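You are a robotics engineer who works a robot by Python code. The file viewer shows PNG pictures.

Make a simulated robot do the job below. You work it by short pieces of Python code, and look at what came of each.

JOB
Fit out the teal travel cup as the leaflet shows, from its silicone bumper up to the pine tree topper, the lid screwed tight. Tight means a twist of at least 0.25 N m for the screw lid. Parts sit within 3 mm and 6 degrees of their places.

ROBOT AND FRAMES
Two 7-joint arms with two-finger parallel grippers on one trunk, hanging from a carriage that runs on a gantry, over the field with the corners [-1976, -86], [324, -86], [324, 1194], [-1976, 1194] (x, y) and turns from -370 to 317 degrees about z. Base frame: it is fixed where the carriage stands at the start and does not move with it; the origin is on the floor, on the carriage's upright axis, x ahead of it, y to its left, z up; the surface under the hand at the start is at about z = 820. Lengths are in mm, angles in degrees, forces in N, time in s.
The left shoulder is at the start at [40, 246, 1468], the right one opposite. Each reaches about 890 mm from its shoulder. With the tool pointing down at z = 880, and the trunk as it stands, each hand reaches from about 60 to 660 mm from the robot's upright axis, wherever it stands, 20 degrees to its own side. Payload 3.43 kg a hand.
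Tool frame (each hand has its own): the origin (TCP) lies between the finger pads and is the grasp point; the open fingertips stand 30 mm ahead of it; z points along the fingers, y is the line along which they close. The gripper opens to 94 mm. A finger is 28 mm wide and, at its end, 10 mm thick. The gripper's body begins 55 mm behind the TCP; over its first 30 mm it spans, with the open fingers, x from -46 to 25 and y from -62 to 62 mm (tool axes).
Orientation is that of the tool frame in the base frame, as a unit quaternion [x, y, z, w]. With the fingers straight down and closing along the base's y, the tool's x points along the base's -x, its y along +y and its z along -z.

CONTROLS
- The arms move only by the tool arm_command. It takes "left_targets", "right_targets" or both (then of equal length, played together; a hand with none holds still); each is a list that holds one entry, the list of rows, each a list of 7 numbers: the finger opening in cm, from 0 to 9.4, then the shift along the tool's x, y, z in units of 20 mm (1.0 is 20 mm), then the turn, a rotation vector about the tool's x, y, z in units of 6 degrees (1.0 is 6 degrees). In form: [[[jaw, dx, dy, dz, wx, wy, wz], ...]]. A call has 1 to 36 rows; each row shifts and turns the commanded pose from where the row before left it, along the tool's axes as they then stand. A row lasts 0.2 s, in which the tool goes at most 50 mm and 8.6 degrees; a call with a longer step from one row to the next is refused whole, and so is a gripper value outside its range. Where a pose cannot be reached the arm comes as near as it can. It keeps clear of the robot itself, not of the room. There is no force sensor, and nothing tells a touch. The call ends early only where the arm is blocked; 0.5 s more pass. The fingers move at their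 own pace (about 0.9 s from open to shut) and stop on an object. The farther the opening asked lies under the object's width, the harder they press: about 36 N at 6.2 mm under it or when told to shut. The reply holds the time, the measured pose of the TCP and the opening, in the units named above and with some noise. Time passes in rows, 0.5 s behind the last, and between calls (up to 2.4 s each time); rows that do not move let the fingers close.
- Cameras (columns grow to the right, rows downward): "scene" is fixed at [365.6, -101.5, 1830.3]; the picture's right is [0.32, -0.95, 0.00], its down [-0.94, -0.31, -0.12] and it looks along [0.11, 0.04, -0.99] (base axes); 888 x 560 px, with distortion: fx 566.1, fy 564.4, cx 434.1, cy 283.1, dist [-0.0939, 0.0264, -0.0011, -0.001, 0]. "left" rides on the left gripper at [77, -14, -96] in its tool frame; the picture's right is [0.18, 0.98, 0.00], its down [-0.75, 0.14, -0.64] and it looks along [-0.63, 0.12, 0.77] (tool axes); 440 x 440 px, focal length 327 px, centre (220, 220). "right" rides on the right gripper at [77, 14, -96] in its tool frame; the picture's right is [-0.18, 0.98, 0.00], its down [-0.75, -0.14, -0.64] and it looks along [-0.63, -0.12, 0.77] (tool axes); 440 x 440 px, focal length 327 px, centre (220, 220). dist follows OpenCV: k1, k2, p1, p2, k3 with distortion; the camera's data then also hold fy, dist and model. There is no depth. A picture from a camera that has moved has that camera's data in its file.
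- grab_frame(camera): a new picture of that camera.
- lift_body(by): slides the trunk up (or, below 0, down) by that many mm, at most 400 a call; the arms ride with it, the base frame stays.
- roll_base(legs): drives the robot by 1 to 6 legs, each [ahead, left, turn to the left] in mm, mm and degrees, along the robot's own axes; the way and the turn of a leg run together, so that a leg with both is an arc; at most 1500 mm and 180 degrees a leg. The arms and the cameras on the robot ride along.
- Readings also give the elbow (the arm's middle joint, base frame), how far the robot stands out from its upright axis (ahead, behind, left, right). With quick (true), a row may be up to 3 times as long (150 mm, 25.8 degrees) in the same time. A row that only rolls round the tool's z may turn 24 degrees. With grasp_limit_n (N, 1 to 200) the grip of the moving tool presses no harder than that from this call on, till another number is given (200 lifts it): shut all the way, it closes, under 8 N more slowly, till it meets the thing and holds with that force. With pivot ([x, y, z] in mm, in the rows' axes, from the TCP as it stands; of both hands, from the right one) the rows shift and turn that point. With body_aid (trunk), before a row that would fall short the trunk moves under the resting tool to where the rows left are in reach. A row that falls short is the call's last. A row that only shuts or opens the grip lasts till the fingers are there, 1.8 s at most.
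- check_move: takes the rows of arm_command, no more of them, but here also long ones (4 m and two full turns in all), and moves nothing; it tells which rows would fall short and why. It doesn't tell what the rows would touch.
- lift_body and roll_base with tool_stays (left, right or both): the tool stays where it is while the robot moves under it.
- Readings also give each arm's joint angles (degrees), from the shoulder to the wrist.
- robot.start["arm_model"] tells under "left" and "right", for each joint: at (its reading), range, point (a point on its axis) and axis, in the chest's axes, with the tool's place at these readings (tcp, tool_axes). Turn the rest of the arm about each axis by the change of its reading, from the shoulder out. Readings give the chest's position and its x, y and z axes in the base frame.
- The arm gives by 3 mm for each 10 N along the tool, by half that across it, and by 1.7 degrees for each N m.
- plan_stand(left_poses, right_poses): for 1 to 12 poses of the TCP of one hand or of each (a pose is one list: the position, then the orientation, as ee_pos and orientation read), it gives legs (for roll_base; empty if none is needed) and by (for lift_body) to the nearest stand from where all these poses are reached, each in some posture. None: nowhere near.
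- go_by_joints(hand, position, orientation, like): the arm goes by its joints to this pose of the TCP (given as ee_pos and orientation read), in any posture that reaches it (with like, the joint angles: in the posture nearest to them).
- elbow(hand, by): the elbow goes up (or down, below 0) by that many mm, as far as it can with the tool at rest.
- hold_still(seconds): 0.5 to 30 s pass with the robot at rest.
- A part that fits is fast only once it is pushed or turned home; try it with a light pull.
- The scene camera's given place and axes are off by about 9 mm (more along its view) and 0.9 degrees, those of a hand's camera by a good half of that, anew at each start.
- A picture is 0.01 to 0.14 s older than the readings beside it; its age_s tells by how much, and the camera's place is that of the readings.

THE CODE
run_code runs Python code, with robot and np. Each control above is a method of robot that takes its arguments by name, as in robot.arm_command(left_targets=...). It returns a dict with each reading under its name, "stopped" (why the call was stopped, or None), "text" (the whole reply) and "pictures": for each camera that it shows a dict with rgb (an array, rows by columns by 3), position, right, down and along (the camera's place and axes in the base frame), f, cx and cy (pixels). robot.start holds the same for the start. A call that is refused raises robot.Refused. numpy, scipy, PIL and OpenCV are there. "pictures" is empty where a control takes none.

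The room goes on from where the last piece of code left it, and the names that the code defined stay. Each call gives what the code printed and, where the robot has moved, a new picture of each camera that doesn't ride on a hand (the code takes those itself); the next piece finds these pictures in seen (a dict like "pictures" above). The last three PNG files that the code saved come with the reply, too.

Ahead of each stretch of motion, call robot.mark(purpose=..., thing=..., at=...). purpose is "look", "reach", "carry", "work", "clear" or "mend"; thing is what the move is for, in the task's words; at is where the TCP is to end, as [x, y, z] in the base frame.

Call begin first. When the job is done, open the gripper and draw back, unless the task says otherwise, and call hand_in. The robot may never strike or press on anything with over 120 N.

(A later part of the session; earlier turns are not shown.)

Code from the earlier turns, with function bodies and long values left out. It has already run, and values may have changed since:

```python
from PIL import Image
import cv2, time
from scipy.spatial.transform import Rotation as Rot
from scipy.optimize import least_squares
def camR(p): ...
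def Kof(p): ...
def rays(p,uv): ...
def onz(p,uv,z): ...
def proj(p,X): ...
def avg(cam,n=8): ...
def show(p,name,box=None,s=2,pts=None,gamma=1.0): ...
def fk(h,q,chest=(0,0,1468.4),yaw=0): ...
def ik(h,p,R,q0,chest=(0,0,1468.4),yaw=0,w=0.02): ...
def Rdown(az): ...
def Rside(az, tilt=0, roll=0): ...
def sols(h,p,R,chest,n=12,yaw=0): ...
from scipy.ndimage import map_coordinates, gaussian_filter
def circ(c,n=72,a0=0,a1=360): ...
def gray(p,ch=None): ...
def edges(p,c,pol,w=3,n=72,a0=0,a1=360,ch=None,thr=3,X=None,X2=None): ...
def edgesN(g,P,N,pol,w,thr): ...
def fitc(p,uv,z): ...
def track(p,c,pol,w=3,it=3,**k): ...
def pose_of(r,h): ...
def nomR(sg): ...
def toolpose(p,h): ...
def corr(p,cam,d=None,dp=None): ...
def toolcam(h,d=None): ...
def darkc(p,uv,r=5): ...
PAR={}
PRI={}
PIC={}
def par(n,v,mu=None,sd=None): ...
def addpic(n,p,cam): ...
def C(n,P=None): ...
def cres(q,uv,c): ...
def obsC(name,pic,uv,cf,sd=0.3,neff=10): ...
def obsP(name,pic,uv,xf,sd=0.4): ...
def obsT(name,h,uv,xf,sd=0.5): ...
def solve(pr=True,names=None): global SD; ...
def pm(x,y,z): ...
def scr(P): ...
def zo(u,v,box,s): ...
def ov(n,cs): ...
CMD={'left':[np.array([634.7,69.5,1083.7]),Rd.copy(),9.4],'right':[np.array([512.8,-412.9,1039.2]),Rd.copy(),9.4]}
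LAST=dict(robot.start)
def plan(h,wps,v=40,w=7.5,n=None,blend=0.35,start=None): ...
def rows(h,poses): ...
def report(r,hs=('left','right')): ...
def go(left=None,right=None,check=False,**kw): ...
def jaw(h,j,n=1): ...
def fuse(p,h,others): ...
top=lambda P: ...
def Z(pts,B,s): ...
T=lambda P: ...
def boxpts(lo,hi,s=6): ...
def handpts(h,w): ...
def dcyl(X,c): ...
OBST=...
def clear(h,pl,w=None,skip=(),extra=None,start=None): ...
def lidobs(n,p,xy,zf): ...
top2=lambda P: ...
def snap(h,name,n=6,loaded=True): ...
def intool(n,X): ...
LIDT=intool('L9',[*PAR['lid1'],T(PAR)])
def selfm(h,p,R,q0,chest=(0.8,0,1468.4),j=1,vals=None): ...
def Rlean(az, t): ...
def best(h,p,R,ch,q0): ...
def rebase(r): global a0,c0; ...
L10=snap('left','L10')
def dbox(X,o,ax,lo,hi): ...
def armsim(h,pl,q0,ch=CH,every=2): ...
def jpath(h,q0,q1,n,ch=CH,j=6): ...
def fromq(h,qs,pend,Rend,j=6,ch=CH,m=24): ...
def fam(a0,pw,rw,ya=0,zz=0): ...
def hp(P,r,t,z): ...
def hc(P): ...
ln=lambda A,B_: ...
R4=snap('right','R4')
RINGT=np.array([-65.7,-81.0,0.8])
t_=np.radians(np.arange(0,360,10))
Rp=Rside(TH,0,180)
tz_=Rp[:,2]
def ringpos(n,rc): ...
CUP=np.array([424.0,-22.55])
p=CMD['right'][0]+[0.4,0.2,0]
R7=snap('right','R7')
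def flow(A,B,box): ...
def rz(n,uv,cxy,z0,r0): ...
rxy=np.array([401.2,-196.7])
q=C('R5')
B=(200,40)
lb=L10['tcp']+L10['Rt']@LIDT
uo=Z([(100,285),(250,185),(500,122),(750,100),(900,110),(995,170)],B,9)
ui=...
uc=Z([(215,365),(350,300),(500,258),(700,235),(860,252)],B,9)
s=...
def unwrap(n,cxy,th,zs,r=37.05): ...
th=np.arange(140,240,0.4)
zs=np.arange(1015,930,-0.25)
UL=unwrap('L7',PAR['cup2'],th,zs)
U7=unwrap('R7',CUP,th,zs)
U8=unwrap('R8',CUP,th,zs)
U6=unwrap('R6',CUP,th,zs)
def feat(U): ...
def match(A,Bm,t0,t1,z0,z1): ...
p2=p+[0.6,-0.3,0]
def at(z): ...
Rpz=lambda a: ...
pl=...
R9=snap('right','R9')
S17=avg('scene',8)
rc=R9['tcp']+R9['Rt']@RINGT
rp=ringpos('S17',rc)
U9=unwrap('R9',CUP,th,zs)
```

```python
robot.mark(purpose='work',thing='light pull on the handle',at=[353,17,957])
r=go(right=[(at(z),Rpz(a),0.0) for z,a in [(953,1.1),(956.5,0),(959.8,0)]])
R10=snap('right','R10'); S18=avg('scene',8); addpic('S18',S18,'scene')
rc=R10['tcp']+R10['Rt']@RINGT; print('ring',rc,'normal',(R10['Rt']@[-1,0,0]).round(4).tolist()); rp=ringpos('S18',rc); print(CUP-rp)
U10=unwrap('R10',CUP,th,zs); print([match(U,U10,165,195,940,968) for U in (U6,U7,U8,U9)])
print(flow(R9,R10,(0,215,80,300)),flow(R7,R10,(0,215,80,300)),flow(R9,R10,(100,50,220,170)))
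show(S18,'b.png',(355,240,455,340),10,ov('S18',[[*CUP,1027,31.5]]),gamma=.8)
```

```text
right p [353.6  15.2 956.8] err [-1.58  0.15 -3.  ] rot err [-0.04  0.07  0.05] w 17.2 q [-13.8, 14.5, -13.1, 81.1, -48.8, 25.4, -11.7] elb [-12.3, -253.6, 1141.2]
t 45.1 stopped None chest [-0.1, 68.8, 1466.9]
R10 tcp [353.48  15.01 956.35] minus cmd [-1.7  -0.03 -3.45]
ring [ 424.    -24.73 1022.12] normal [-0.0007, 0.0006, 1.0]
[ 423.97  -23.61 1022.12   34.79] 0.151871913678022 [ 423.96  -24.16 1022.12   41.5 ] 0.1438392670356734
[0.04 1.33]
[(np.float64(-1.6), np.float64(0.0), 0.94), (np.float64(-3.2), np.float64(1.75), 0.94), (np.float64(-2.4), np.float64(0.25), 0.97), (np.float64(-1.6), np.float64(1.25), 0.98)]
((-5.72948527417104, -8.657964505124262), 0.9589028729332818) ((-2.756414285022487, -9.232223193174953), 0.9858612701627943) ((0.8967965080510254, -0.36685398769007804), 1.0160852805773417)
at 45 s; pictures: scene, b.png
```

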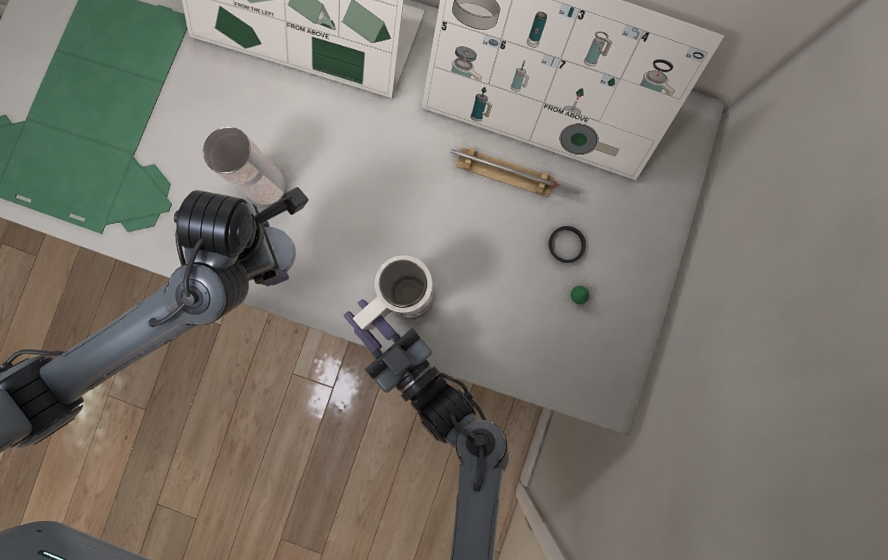

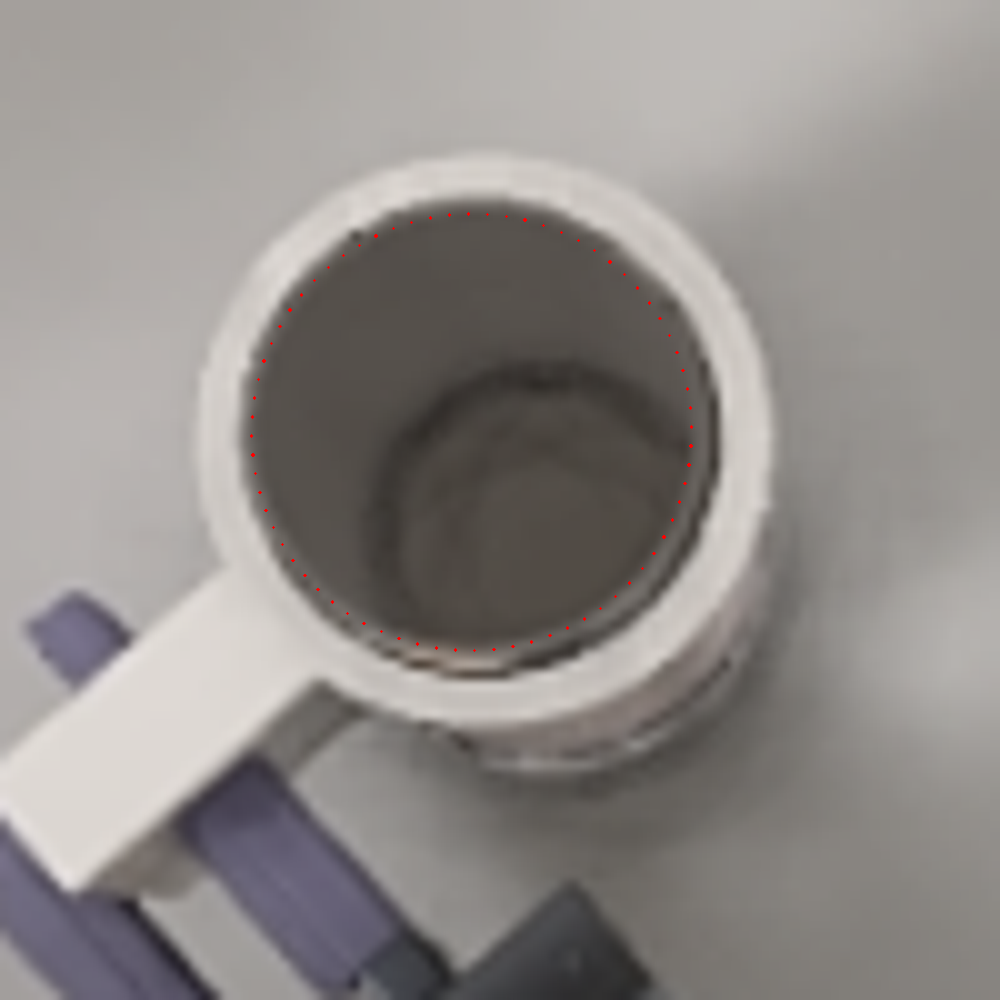

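```python
robot.mark(purpose='carry',thing='handle',at=[353,16,953])
p3=np.r_[p2[0]-0.1,p2[1]+0.9,955.6]
r=go(right=[(p3,Rp,0.0),(p3,Rp,0.0),(p3,Rp,4.2)])
R11=snap('right','R11'); S19=avg('scene',8); addpic('S19',S19,'scene')
rp=ringpos('S19',np.r_[CUP,1017.8]); print(CUP-rp)
show(S19,'b.png',(335,235,465,365),8,gamma=.8)
show(R4,'a.png',(270,110,380,175),11,ov('R4',[[*PAR['gas0'],827.2,33.9],[*PAR['gas0'],824.4,33.9],[*PAR['gas0'],819.4,31]]),gamma=.45)
```

```text
right p [352.6  17.8 954. ] err [-2.48  1.85 -1.6 ] rot err [ 0.11 -0.03 -0.02] w 42.2 q [-13.5, 14.4, -13.5, 80.0, -48.7, 26.0, -12.2] elb [-9.8, -251.8, 1136.9]
t 46.2 stopped None chest [-0.1, 68.7, 1466.9]
R11 tcp [352.83  17.56 953.  ] minus cmd [-2.26  1.62 -2.6 ]
[ 423.89  -22.56 1017.8    34.95] 0.27325711136365527 [ 423.6   -22.98 1017.8    41.61] 0.1442404039851084
[0.26 0.22]
at 46 s; pictures: scene, b.png, a.png
```

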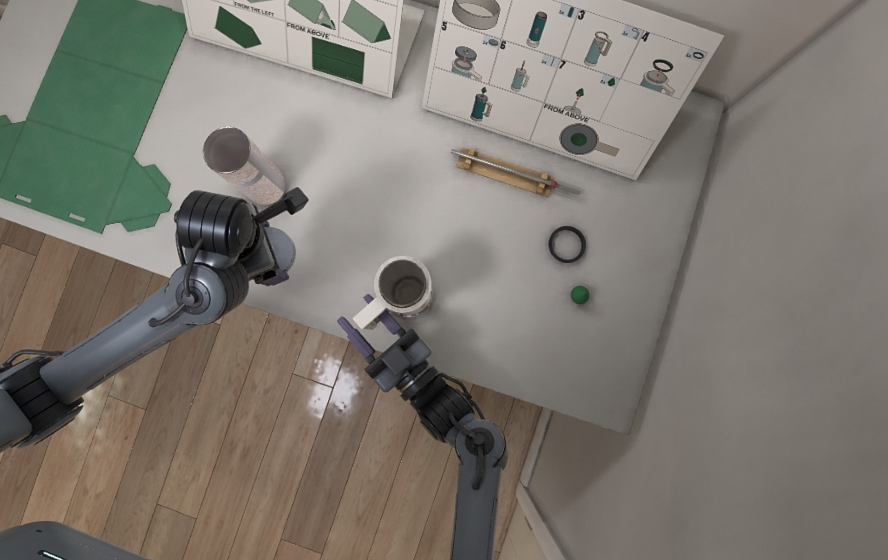

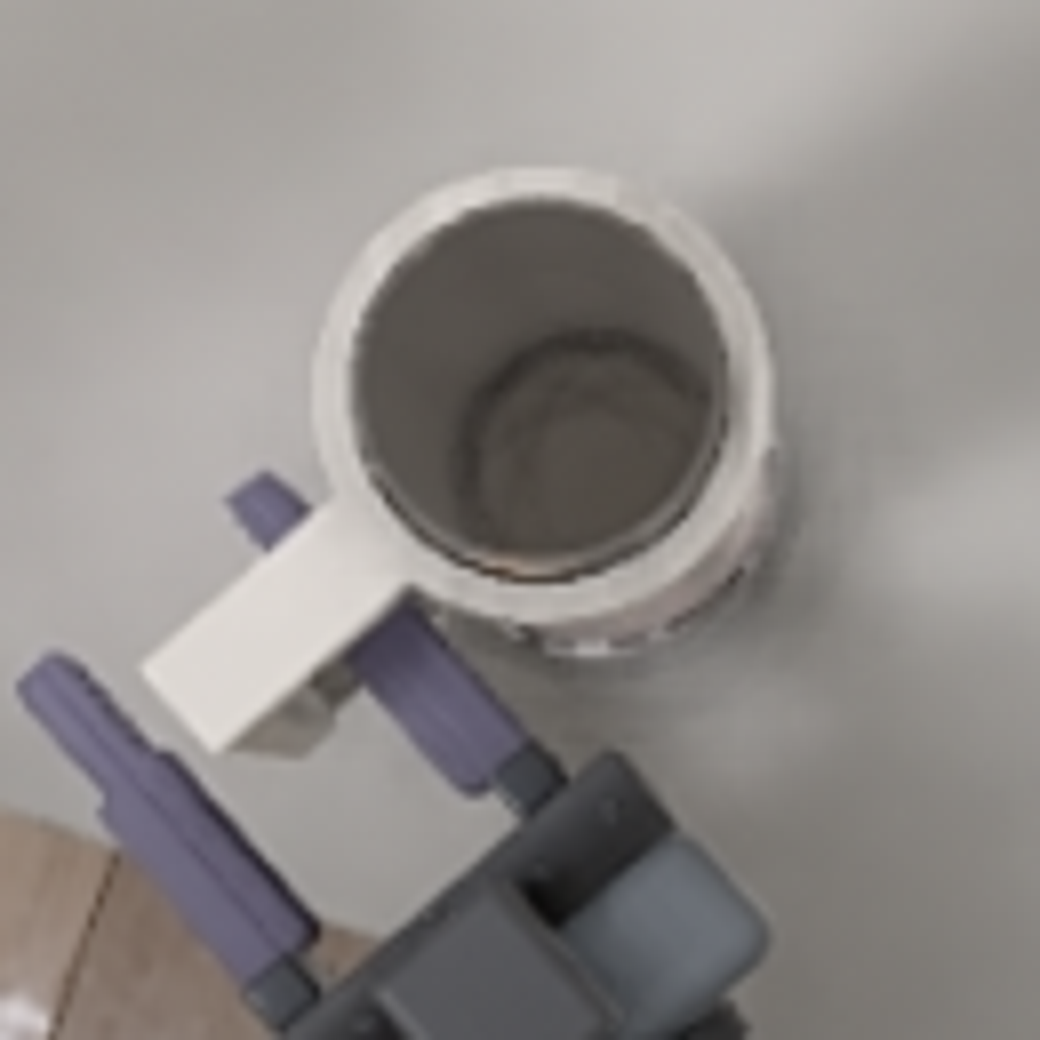

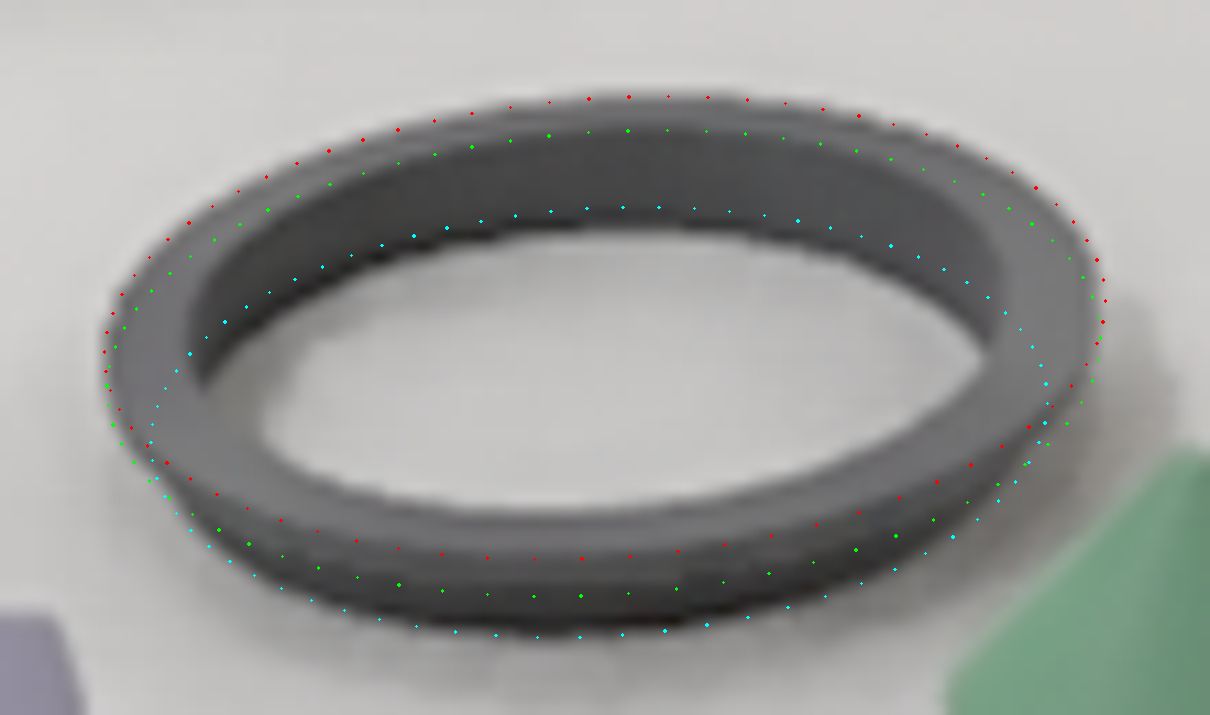

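```python
def sethandle(az,c):
    u=np.array([np.cos(np.radians(az)),np.sin(np.radians(az)),0]); A=np.c_[u,[-u[1],u[0],0],[0,0,1]]; O=np.r_[c,1017.8]
    OBST['handle']=lambda X:np.minimum.reduce([dbox(X,O,A,(75,-10.5,-115),(87,10.5,0)),dbox(X,O,A,(38,-10,-115),(87,10,-104)),dbox(X,O,A,(38,-11,-8),(87,11,0)),dcyl(X,(*O[:2],41.6,1012,1018))])
sethandle(150,CUP)
CMD['right'][0]=CMD['right'][0]+[-2.2,1.5,-2.6]
gx,gy=PAR['gas0']; LEAN=8; Rgk=Rlean(-5,LEAN)
p0=CMD['right'][0]
Gk=np.array([gx,gy,824.4])-30*Rgk[:,2]   # fingertip middle at the flange's underside
W=[(p0-58*tz_,Rp,4.2),(p0-95*tz_+[8,-25,5],Rside(52,10,180),4.2),((400,-190,965),Rside(30,38,180),8.4),((525,-245,935),Rside(8,66,180),8.4),(Gk+[-2,0,42],Rgk,8.4)]
pl=plan('right',W,v=40,w=8.2); clear('right',pl); rr=go(right=pl,check=True); armsim('right',pl,LAST['right_joint angles'],every=3); print(Gk)
go(right=pl+plan('right',[(Gk,)],start=pl[-1]),check=True);
```

```text
{('fing', 'cup'): (6.8, 0), ('fing', 'tree'): (25.1, 13), ('fing', 'handle'): (11.4, 0), ('body', 'cup'): (26.2, 0), ('body', 'handle'): (25.3, 0), ('cam', 'table'): (31.0, 0)}
16 every row is in reach
0 [346.   6. 953.] [0.5  0.87 0.  ] [  1.  38. -60.  85.   6.  36.  23.] elb [  61. -362. 1184.] wr [ 250. -162.  951.] 0.0
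3 [319. -94. 958.] [ 0.62  0.76 -0.2 ] [ -3.  55. -66.  98.  22.  24.  32.] elb [  42. -436. 1249.] wr [ 200. -242.  995.] 0.0
6 [ 376. -162.  963.] [ 0.69  0.52 -0.5 ] [  1.  63. -63. 107.  17.  -3.  44.] elb [  59. -465. 1289.] wr [ 241. -262. 1057.] 0.0
9 [ 449. -211.  953.] [ 0.61  0.26 -0.75] [  8.  59. -50. 104. -10. -26.  61.] elb [  88. -454. 1278.] wr [ 333. -260. 1098.] 0.0
12 [ 532. -247.  931.] [ 0.38  0.05 -0.92] [ 30.  45. -51.  81. -44. -35.  82.] elb [ 184. -399. 1255.] wr [ 461. -252. 1109.] 0.0
15 [ 596. -263.  896.] [ 0.14 -0.01 -0.99] [ 35.  18. -13.  42. -43. -58.  47.] elb [ 251. -272. 1219.] wr [ 571. -266. 1089.] 0.0
[ 597.56 -263.43  854.11]
19 every row is in reach
at 46 s; pictures: scene
```

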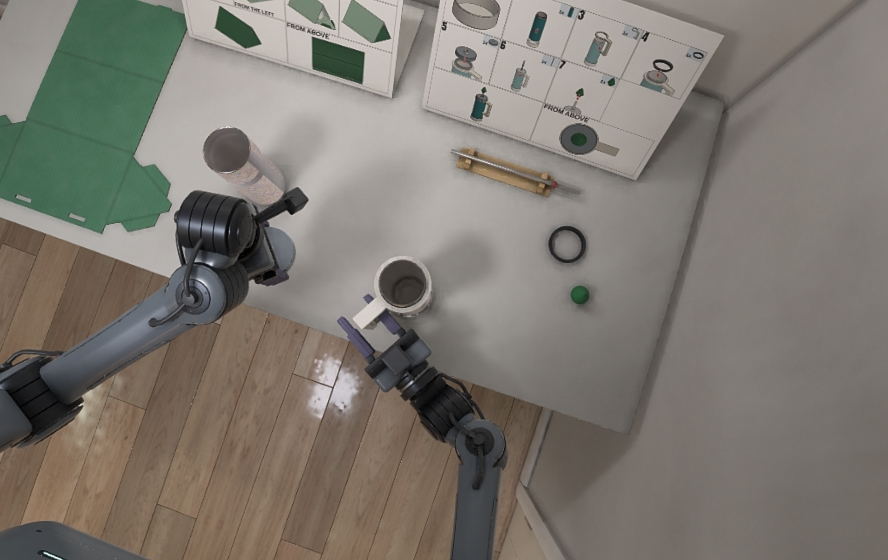

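```python
robot.mark(purpose='reach',thing='gasket ring',at=Gk.round(1).tolist())
r=go(right=pl); print(r['stands out'])
R12=snap('right','R12'); S20=avg('scene',8); addpic('S20',S20,'scene')
rp=ringpos('S20',np.r_[CUP,1017.8]); print(CUP-rp)
show(R12,'a.png',None,2.5,ov('R12',[[*PAR['gas0'],827.4,33.9],[*PAR['gas0'],827.4,28.17],[*PAR['gas0'],819.4,28.17]]),gamma=.7)
```

```text
right p [ 595.  -262.5  897.6] err [-0.56  0.93  1.49] rot err [-0.12  0.32  0.39] w 84.2 q [31.1, 13.0, -3.0, 45.7, -31.9, -65.7, 31.6] elb [236.2, -254.9, 1201.7]
t 49.9 stopped None chest [-0.1, 68.7, 1467.4]
[635.0, 94.0, 365.0, 418.0]
R12 tcp [ 595.38 -262.71  897.15] minus cmd [-0.17  0.72  1.04]
[ 423.86  -22.56 1017.8    34.97] 0.2641107046734419 [ 423.57  -23.01 1017.8    41.63] 0.14676152329435155
[0.28 0.24]
at 50 s; pictures: scene, a.png
```

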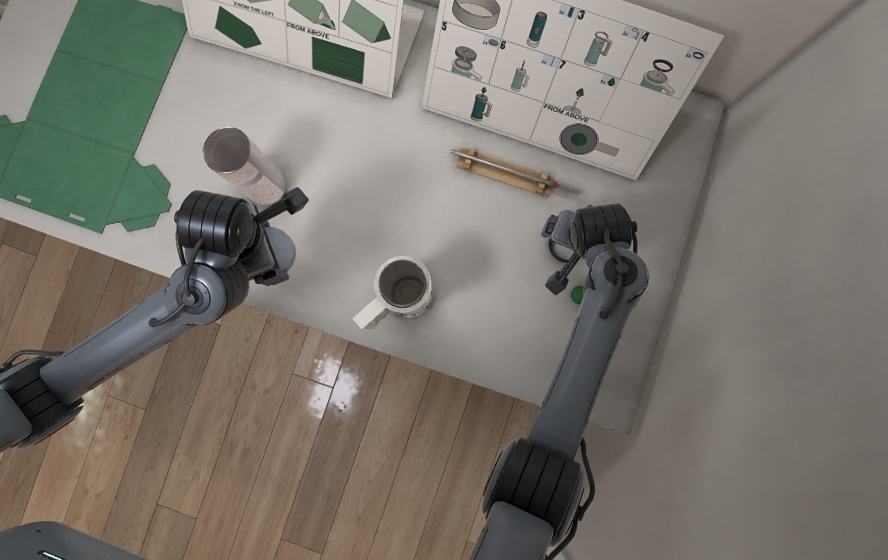

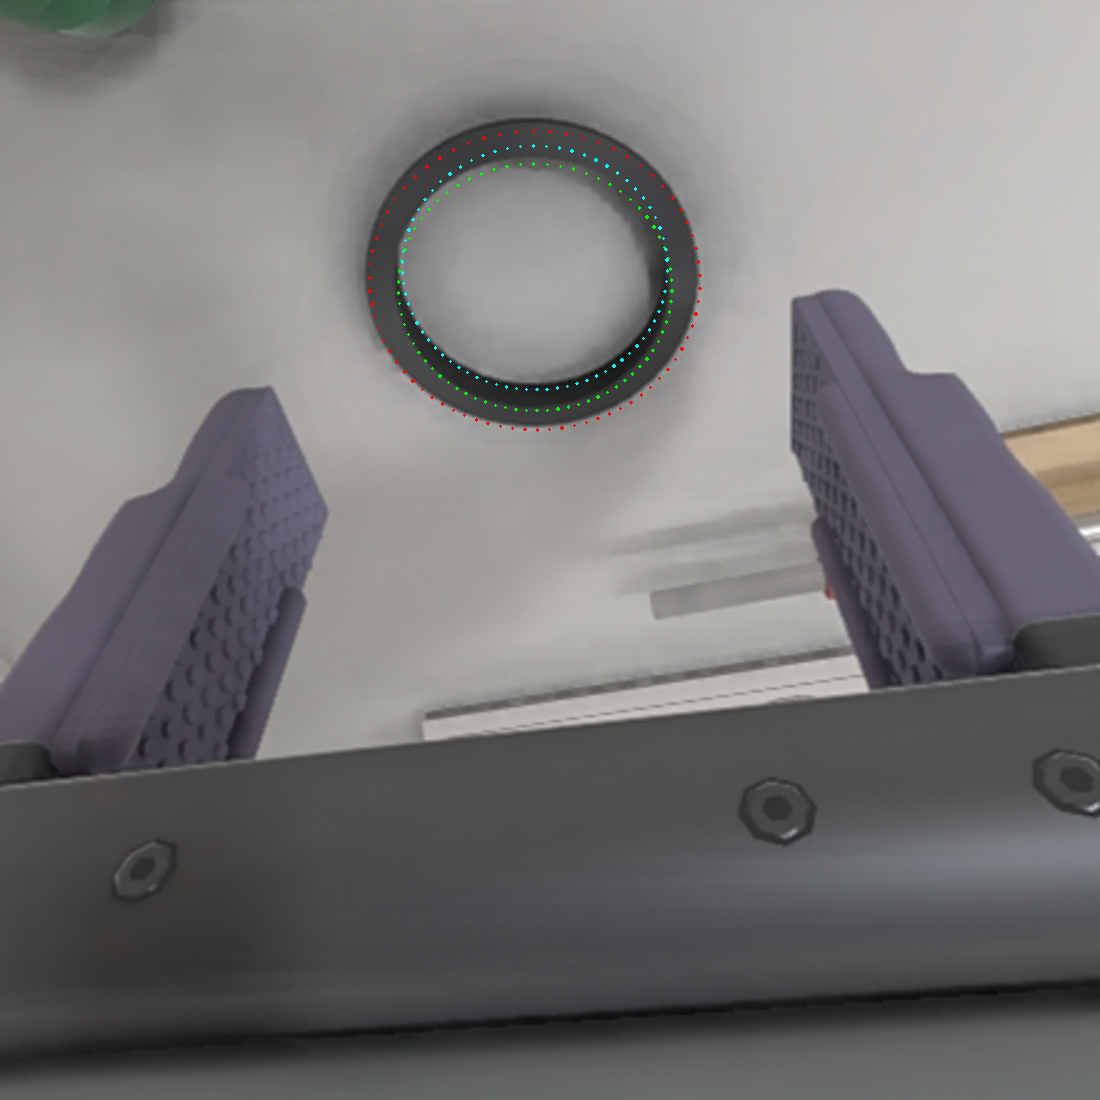

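```python
for k in PRI:
    if k.startswith('dp_'): PRI[k]=(np.zeros(6),np.array([.7,.7,.7,.1,.1,.1]))
def gasedges(n,c,camaz):
    q=C(n); c=np.array(c,float)
    ci,e1,r1=track(q,np.r_[c,28.17],-1,4,n=40,a0=camaz-65,a1=camaz+65)   # near inner top edge
    co,e2,r2=track(q,np.r_[ci[:3],33.9],1,3,n=50,a0=camaz+100,a1=camaz+260)  # far outer top edge
    ci2,e3,r3=track(q,np.r_[ci[:3],28.17],1,2,n=40,a0=camaz+125,a1=camaz+235,thr=1.5)  # far inner top edge
    print(ci,r1,co,r2,ci2,r3); return e1,e2,e3
e1,e2,e3=gasedges('R12',[*PAR['gas0'],827.4],170)
gt=lambda P:T(P)+P['gas'][0]
obsC('R12gi','R12',np.vstack([e1,e3]),lambda P:[*P['gas0'],gt(P),P['gas'][1]],0.3)
obsC('R12go','R12',e2,lambda P:[*P['gas0'],gt(P),P['gas'][2]],0.3)
c,e4,rr=track(C('R12'),np.r_[gx-1,gy,819.4,28.17],-1,3,n=40,a0=-60,a1=40); print(c,rr)
obsC('R12gb','R12',e4,lambda P:[*P['gas0'],T(P),P['gas'][1]],0.4)
solve(names=['right','table','tip','gas0','gas','dp_R12'])
GT=intool('R12',[*PAR['gas0'],gt(PAR)]); print(GT, R12['tcp']+R12['Rt']@GT)
show(R12,'a.png',(135,35,295,185),7,[e1,e2,e3,e4],gamma=.5)
```

```text
[ 598.77 -264.53  827.4    26.64] 0.11489285128675064 [ 600.47 -264.12  827.4    34.05] 0.05875040811628551 [ 600.69 -264.19  827.4    28.  ] 0.030329633439992065
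[ 599.65 -263.88  819.4    28.23] 0.005265060851140646
right [ 2.76  1.27  5.4  -0.4  -0.02 -0.45] +- [0.27 0.5  0.82 0.11 0.1  0.07]
table [818.87] +- [0.96]
tip [13.61  0.88 29.82] +- [0.14 0.28 0.64]
gas0 [ 601.1  -264.04] +- [0.69 0.45]
gas [ 8.8  28.09 33.96] +- [0.17 0.1  0.12]
dp_R12 [ 0.67  0.27  0.15 -0.05 -0.04  0.01] +- [0.52 0.47 0.51 0.1  0.1  0.1 ]
{'L0ci': 4.0, 'L0co': 3.4, 'S0ci': 7.2, 'R0gi': 12.5, 'R0go': 3.4, 'R0gb': 10.8, 'R0t': 3.0, 'R0tt': 3.4, 'L2co': 4.5, 'L2sh': 14.4, 'S1ci': 3.2, 'S1bot': 5.6, 'S1A': 7.6, 'R0C': 3.1, 'S0bo': 4.0, 'S0bi': 6.0, 'L4g': 7.6, 'L4h': 9.9, 'L4l': 5.4, 'L4lb': 3.4, 'S0ri': 5.0, 'S0ro': 6.0, 'L4ro': 5.5, 'L4ri': 4.6, 'L4bb': 10.7, 'L4bo': 12.0, 'L4f': 4.7, 'L8g': 8.6, 'L7l': 5.0, 'S8ci': 8.4, 'L9g': 4.3, 'L9l': 3.5, 'R1go': 3.2, 'S0h': 8.0, 'S0hn': 5.9, 'R2go': 3.3, 'R2gi': 5.4, 'R2gb': 6.4, 'R12gi': 57.9}
[ 4.38 -1.01 69.76] [ 600.33 -264.22  827.44]
at 50 s; pictures: a.png
```

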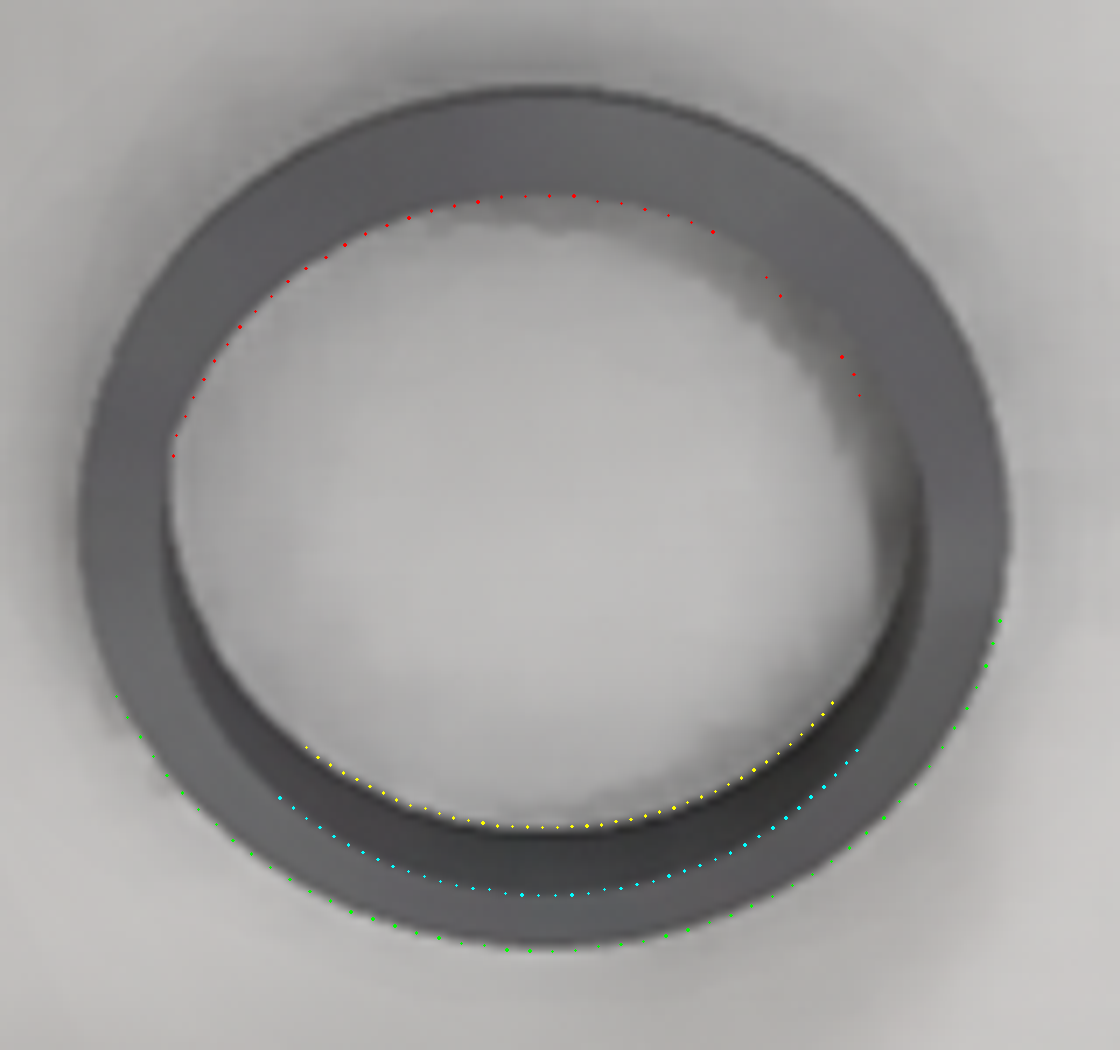

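```python
obsC('R12gi','R12',np.vstack([e1[e1[:,0]<236],e3]),lambda P:[*P['gas0'],gt(P),P['gas'][1]],0.3)
solve(False); GT=intool('R12',[*PAR['gas0'],gt(PAR)]); gw=R12['tcp']+R12['Rt']@GT; print(gw,PAR['gas'])
Gk=gw-[0,0,3.6]-30*Rgk[:,2]; off=R12['tcp']-CMD['right'][0]
pl=plan('right',[(Gk-off+[0,0,20],Rgk,8.0),(Gk-off,Rgk,8.0)],v=16)
r=go(right=pl)
R13=snap('right','R13')
e1,e2,e3=gasedges('R13',gw,170)
def ringintool(n,E_,c0,nrm=None):
    q=C(n)
    s=least_squares(lambda x:np.concatenate([cres(q,e,[x[0],x[1],x[2],r_]) for e,r_ in E_]),c0,loss='soft_l1',f_scale=.3); print('res',np.median(np.abs(s.fun)))
    return s.x,intool(n,s.x)
print(ringintool('R13',[(e1,PAR['gas'][1]),(e3,PAR['gas'][1]),(e2,PAR['gas'][2])],gw))
show(R13,'a.png',None,2.5,[e1,e2,e3],gamma=.6)
```

```text
[ 600.2  -264.07  827.64] [ 8.83 28.11 33.94]
right p [ 597.5 -263.2  853. ] err [1.29 1.23 0.3 ] rot err [-0.    0.31  0.29] w 80.2 q [36.6, 12.0, -7.3, 29.5, -24.1, -55.2, 25.4] elb [261.7, -244.6, 1222.2]
t 51.3 stopped None chest [-0.2, 68.8, 1467.4]
R13 tcp [ 597.54 -263.76  853.1 ] minus cmd [1.33 0.67 0.39]
[ 601.76 -263.56  827.64   28.16] 0.035183963669764395 [ 601.71 -263.58  827.64   33.98] 0.00738537699180597 [ 601.87 -263.65  827.64   28.01] 0.05574161016081902
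res 0.05515957144962658
(array([ 601.65, -263.56,  827.74]), array([-0.66,  0.56, 25.68]))
at 51 s; pictures: scene, a.png
```

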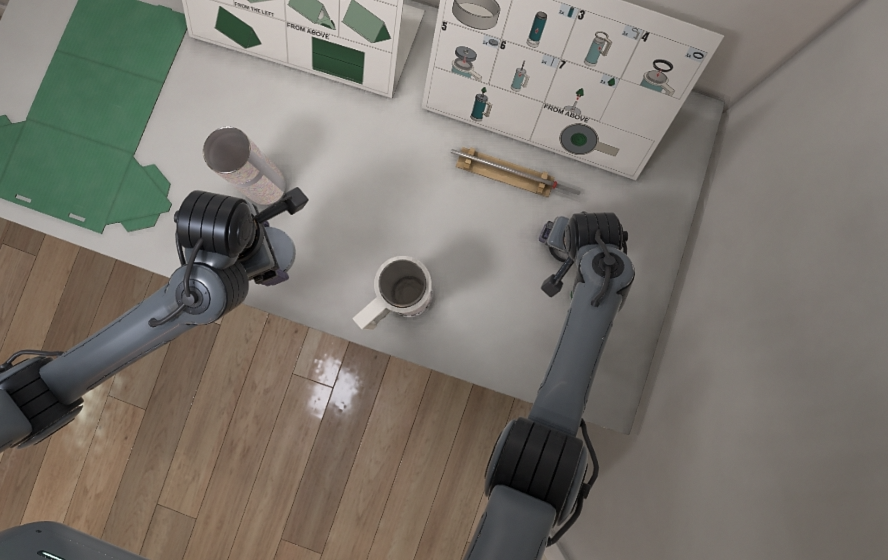

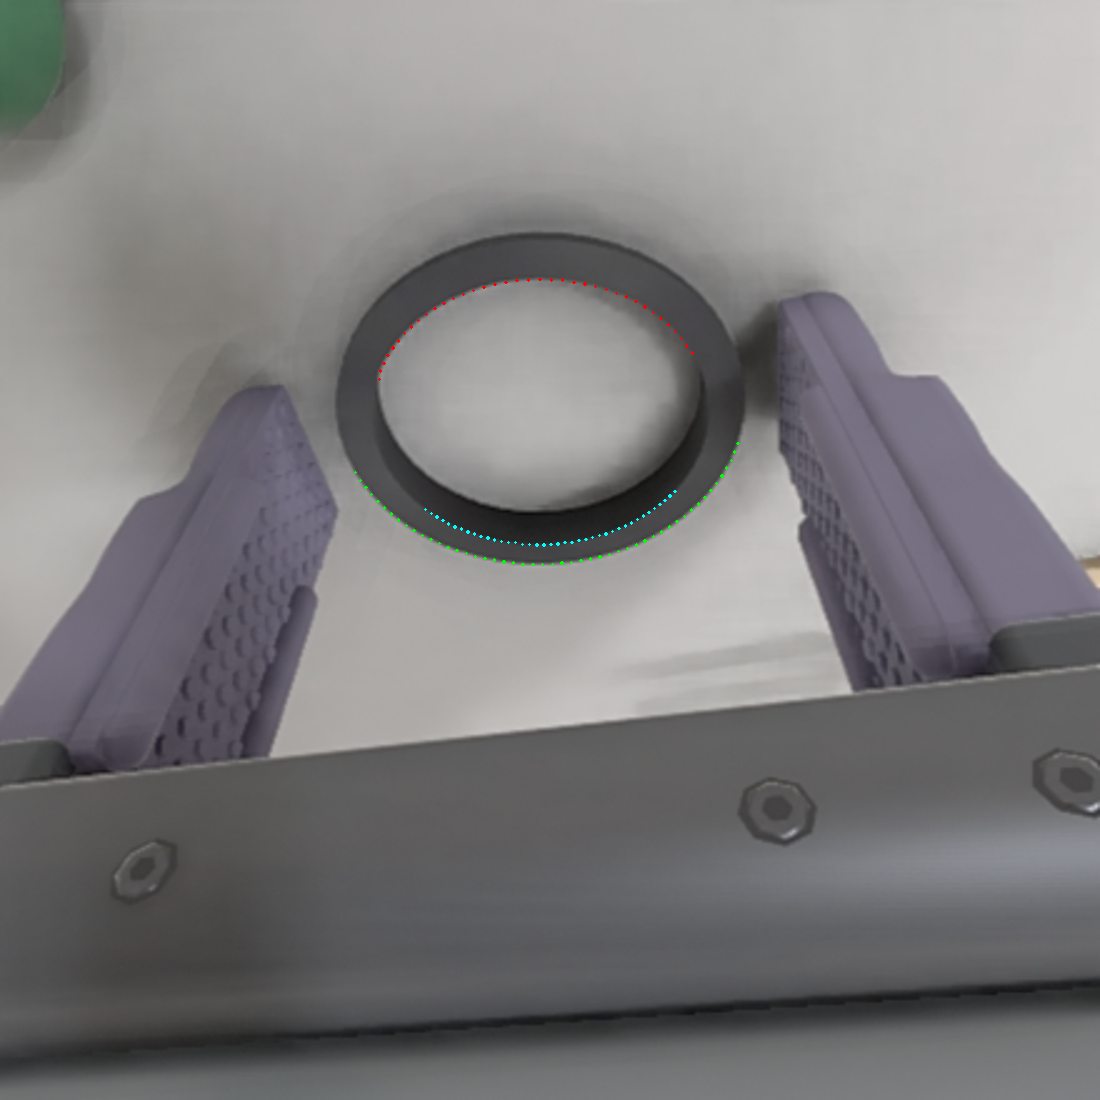

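```python
r=go(right=jaw('right',0.0),grasp_limit_n=12)
R14=snap('right','R14'); e1,e2,e3=gasedges('R14',gw+[1,0.3,0],170)
gc,GT=ringintool('R14',[(e1,PAR['gas'][1]),(e3,PAR['gas'][1]),(e2,PAR['gas'][2])],gw); print(GT); GN=R14['Rt'].T@[0,0,1]
Rgp=Rlean(20,LEAN); Pg=np.r_[CUP,1027.2+8.8+6]-Rgp@GT
p0=CMD['right'][0]
pl=plan('right',[(p0+[-3,2,50],Rgk),((560,-225,1000),Rlean(3,LEAN)),((490,-120,1068),Rlean(14,LEAN)),(Pg+[8,-12,1],Rgp),(Pg,Rgp)],v=42,w=8)
LOADG=(np.vstack([np.c_[34*np.cos(t_),34*np.sin(t_),0*t_],np.c_[31*np.cos(t_),31*np.sin(t_),0*t_-8.8]]))@R14['Rt']+GT
clear('right',pl,w=68,extra=LOADG); rr=go(right=pl,check=True)
if 64<r['right_gripper_width']<69 and 'every row' in rr['text']:
    robot.mark(purpose='carry',thing='gasket ring',at=(Pg-[0,0,12]).round(1).tolist())
    r=go(right=pl); R15=snap('right','R15'); S21=avg('scene',6); addpic('S21',S21,'scene')
    gcw=R15['tcp']+R15['Rt']@GT; print(gcw,R15['Rt']@GN)
    show(R15,'a.png',None,2.5,ov('R15',[[*gcw,33.9],[*CUP,1027.2,31.6],[*CUP,1017.8,41.5]]),gamma=.6)
```

```text
right p [ 597.2 -265.   852.6] err [ 0.99 -0.57 -0.1 ] rot err [-0.    0.31  0.29] w 66.1 q [36.8, 12.1, -7.3, 29.1, -24.0, -55.0, 25.2] elb [264.5, -243.1, 1222.0]
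t 52.8 stopped None chest [-0.1, 68.7, 1467.4]
R14 tcp [ 597.52 -265.13  852.78] minus cmd [ 1.31 -0.7   0.07]
[ 601.   -265.71  827.64   27.84] 0.04044434664904273 [ 601.39 -265.46  827.64   33.95] 0.02756358389010316 [ 601.48 -265.48  827.64   28.03] 0.029153504862028612
res 0.11588101793979179
[-0.36 -0.07 25.3 ]
{('fing', 'cup'): (8.4, 11), ('fing', 'table'): (5.4, 0), ('fing', 'handle'): (17.4, 11), ('load', 'cup'): (5.8, 11), ('load', 'table'): (3.1, 0), ('load', 'handle'): (15.0, 11)}
12 every row is in reach
right p [ 420.3  -20.7 1067.6] err [-0.03  3.11  0.59] rot err [-0.18  0.28  0.09] w 66.3 q [77.6, 27.9, -100.2, 107.0, -73.5, -21.7, 147.0] elb [346.8, -308.5, 1397.3]
t 56.5 stopped None chest [-0.3, 69.7, 1469.4]
R15 tcp [ 420.18  -21.57 1067.23] minus cmd [-0.16  2.24  0.22]
[ 423.76  -20.37 1042.21] [-0.  0.  1.]
at 57 s; pictures: scene, a.png
```

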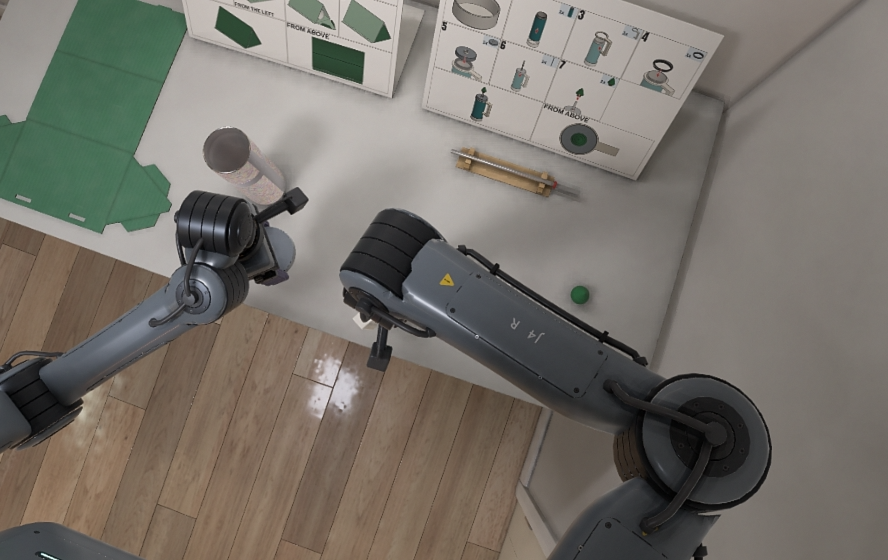

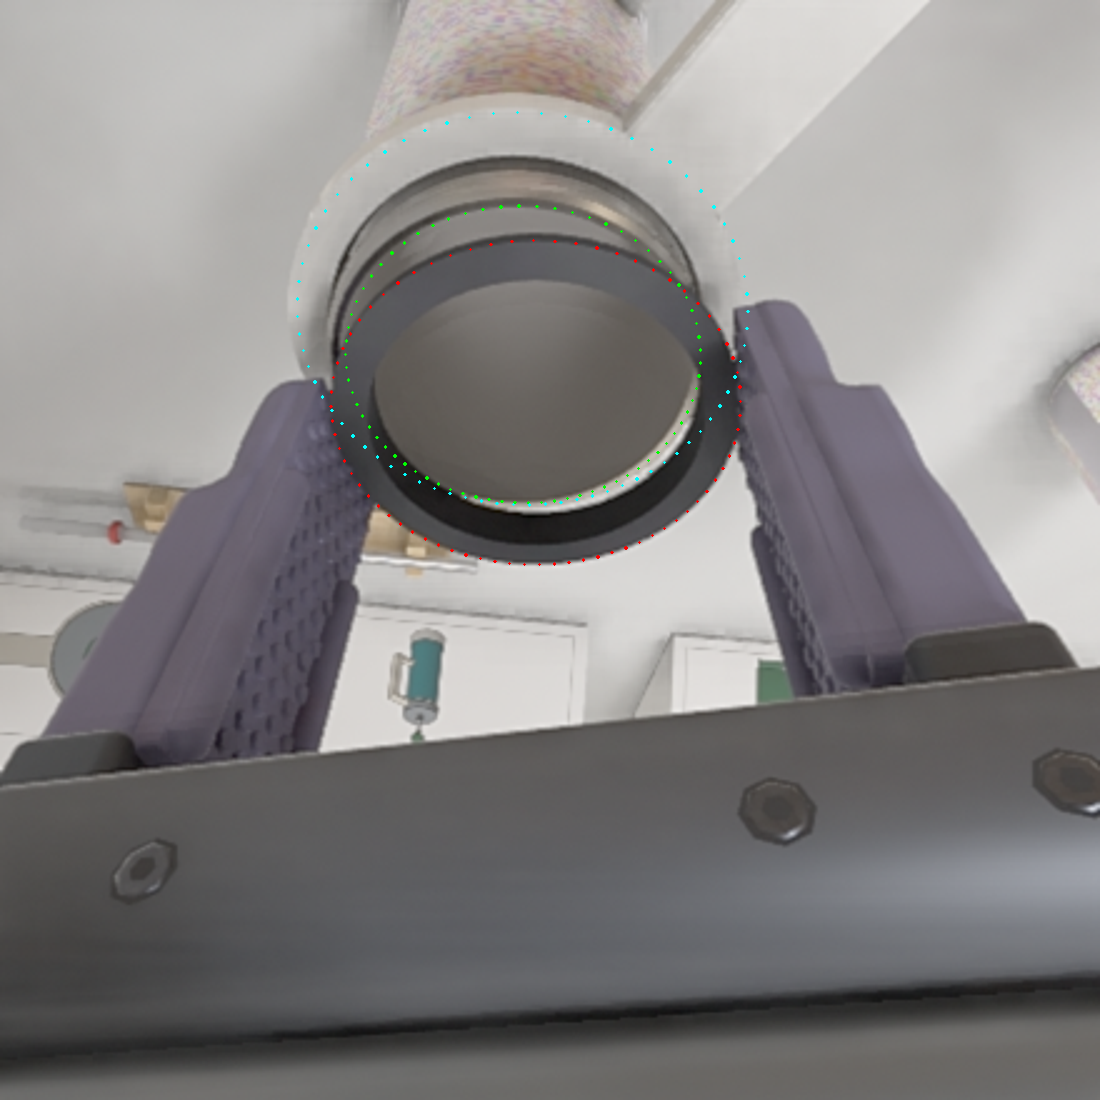

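```python
q=C('R15')
ca,ea,r_=track(q,np.r_[CUP,1027.2,31.6],-1,2.5,n=40,a0=135,a1=245); print(ca,r_)
cb,eb,r_=track(q,np.r_[CUP,1027.2,31.6],1,2.5,n=30,a0=0,a1=85); print(cb,r_)
s=least_squares(lambda x:np.r_[cres(q,np.vstack([ea,eb]),[x[0],x[1],x[2],31.55])],[*CUP,1027.2],loss='soft_l1',f_scale=.3); print('rim',s.x,np.median(np.abs(s.fun))); RIM=s.x
cc,ec,r_=track(q,np.r_[CUP,1017.8,34.6],1,3,n=40,a0=130,a1=255); print(cc,r_)
e1,e2,e3=gasedges('R15',gcw,195); gc,GT2=ringintool('R15',[(e1,PAR['gas'][1]),(e3,PAR['gas'][1]),(e2,PAR['gas'][2])],gcw); print(gc,GT2,RIM-gc)
show(R15,'a.png',(105,25,315,235),6,[ea,eb,ec,e1,e2,e3],gamma=.7)
```

```text
[ 424.63  -23.57 1027.2    31.86] 0.03563646238953666
[ 424.19  -23.83 1027.2    31.64] 0.05652170795810818
rim [ 424.38  -23.69 1027.05] 0.05670441862491353
[ 423.74  -23.74 1017.8    34.75] 0.003922876158959809
[ 423.7   -20.26 1042.21   27.89] 0.056013454496980586 [ 423.82  -20.35 1042.21   34.  ] 0.04926971053878049 [ 423.94  -20.26 1042.21   28.06] 0.006039965375517653
res 0.06267168782488412
[ 424.01  -20.27 1042.11] [-0.61 -0.06 25.44] [  0.37  -3.42 -15.06]
at 57 s; pictures: a.png
```

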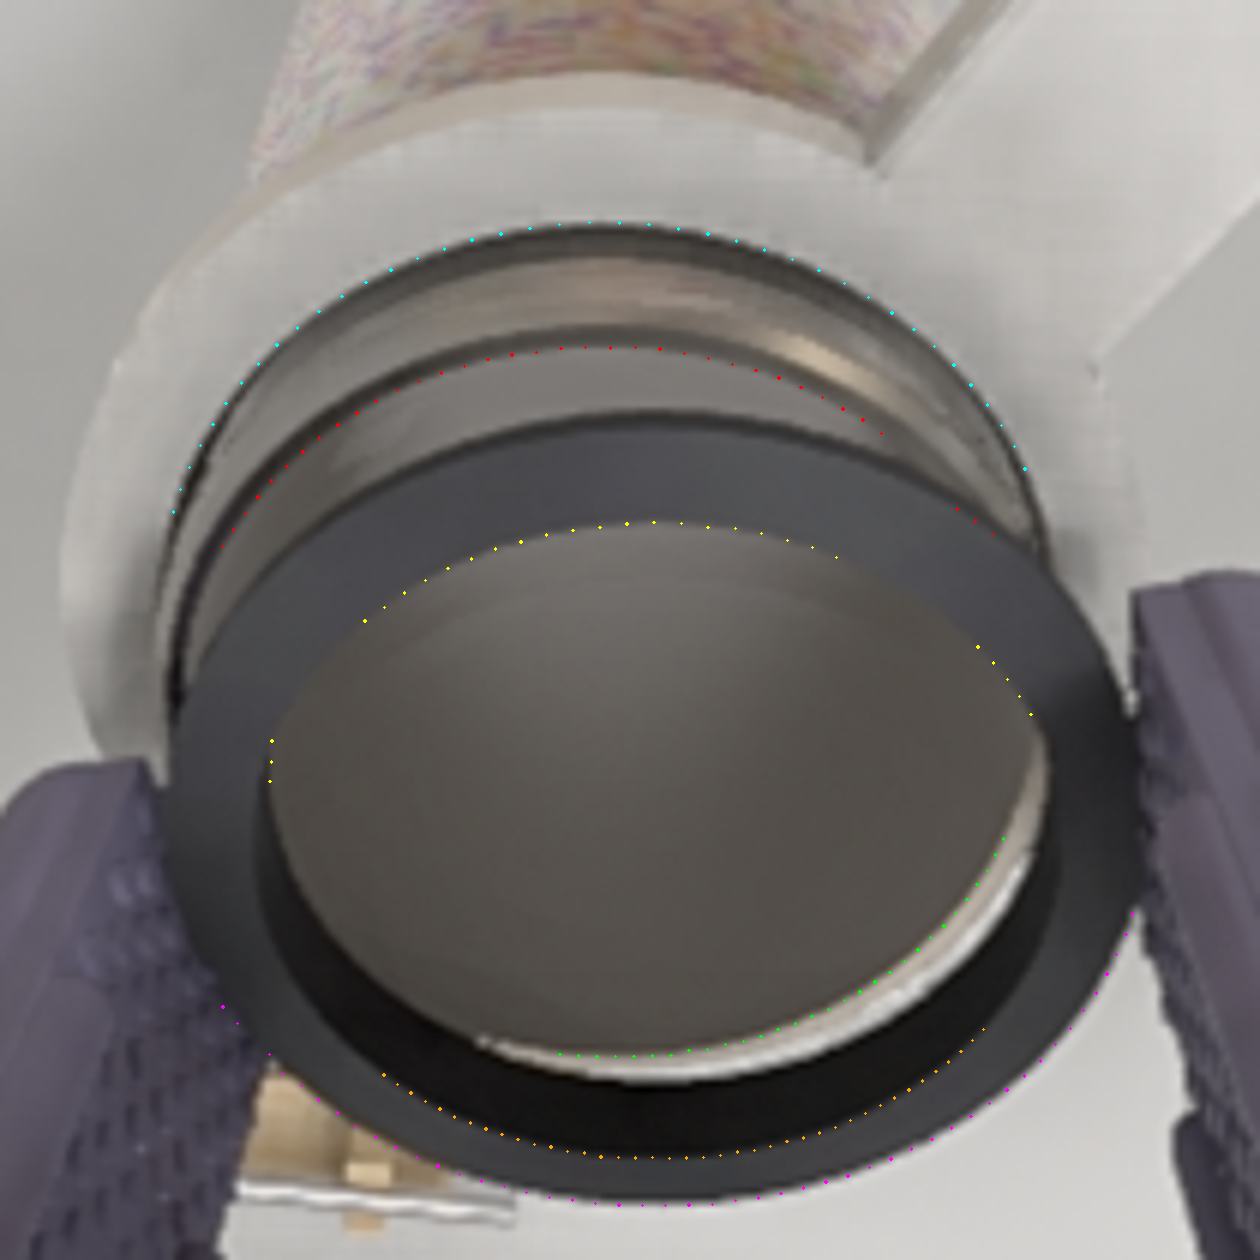

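```python
robot.mark(purpose='work',thing='gasket ring into the mouth',at=[420.5,-25,1054])
pg=CMD['right'][0]+[0.37,-3.42,0]
r=go(right=[(pg+[0,0,z],Rgp,0.0) for z in (-1.5,-3.5,-6,-9,-12,-14.5,-15.5)])
R16=snap('right','R16'); gcw=R16['tcp']+R16['Rt']@GT; print(gcw)
def gasseat(n,gcw):
    q=C(n)
    e1,e2,e3=gasedges(n,gcw,195); gc,GT2=ringintool(n,[(e1,PAR['gas'][1]),(e3,PAR['gas'][1]),(e2,PAR['gas'][2])],gcw)
    cc,ec,r_=track(q,np.r_[gc[:2]-[.5,0],1017.8,34.7],1,4,n=40,a0=130,a1=255); print('gasket',gc,GT2,'handle ring',cc,r_)
    return gc,[e1,e2,e3,ec]
gc,pts=gasseat('R16',gcw)
show(R16,'a.png',(105,35,325,245),6,pts,gamma=.7)
```

```text
right p [ 422.5  -23.7 1059.6] err [1.8  3.53 8.09] rot err [0.28 0.24 0.23] w 66.1 q [76.5, 28.6, -100.4, 106.1, -72.0, -22.2, 144.8] elb [339.9, -310.4, 1394.2]
t 58.1 stopped None chest [-0.1, 69.6, 1469.6]
R16 tcp [ 422.55  -24.22 1058.57] minus cmd [1.85 3.01 7.07]
[ 426.03  -22.83 1033.55]
[ 425.81  -22.82 1033.55   27.74] 0.07966380787386385 [ 426.11  -22.54 1033.55   33.93] 0.062404097335864606 [ 426.23  -22.5  1033.55   28.01] 0.0009433446239857091
res 0.11974885728928499
gasket [ 426.23  -22.57 1033.45] [-0.62  0.1  25.43] handle ring [ 424.68  -22.72 1017.8    34.85] 0.03679946960408387
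at 58 s; pictures: scene, a.png
```

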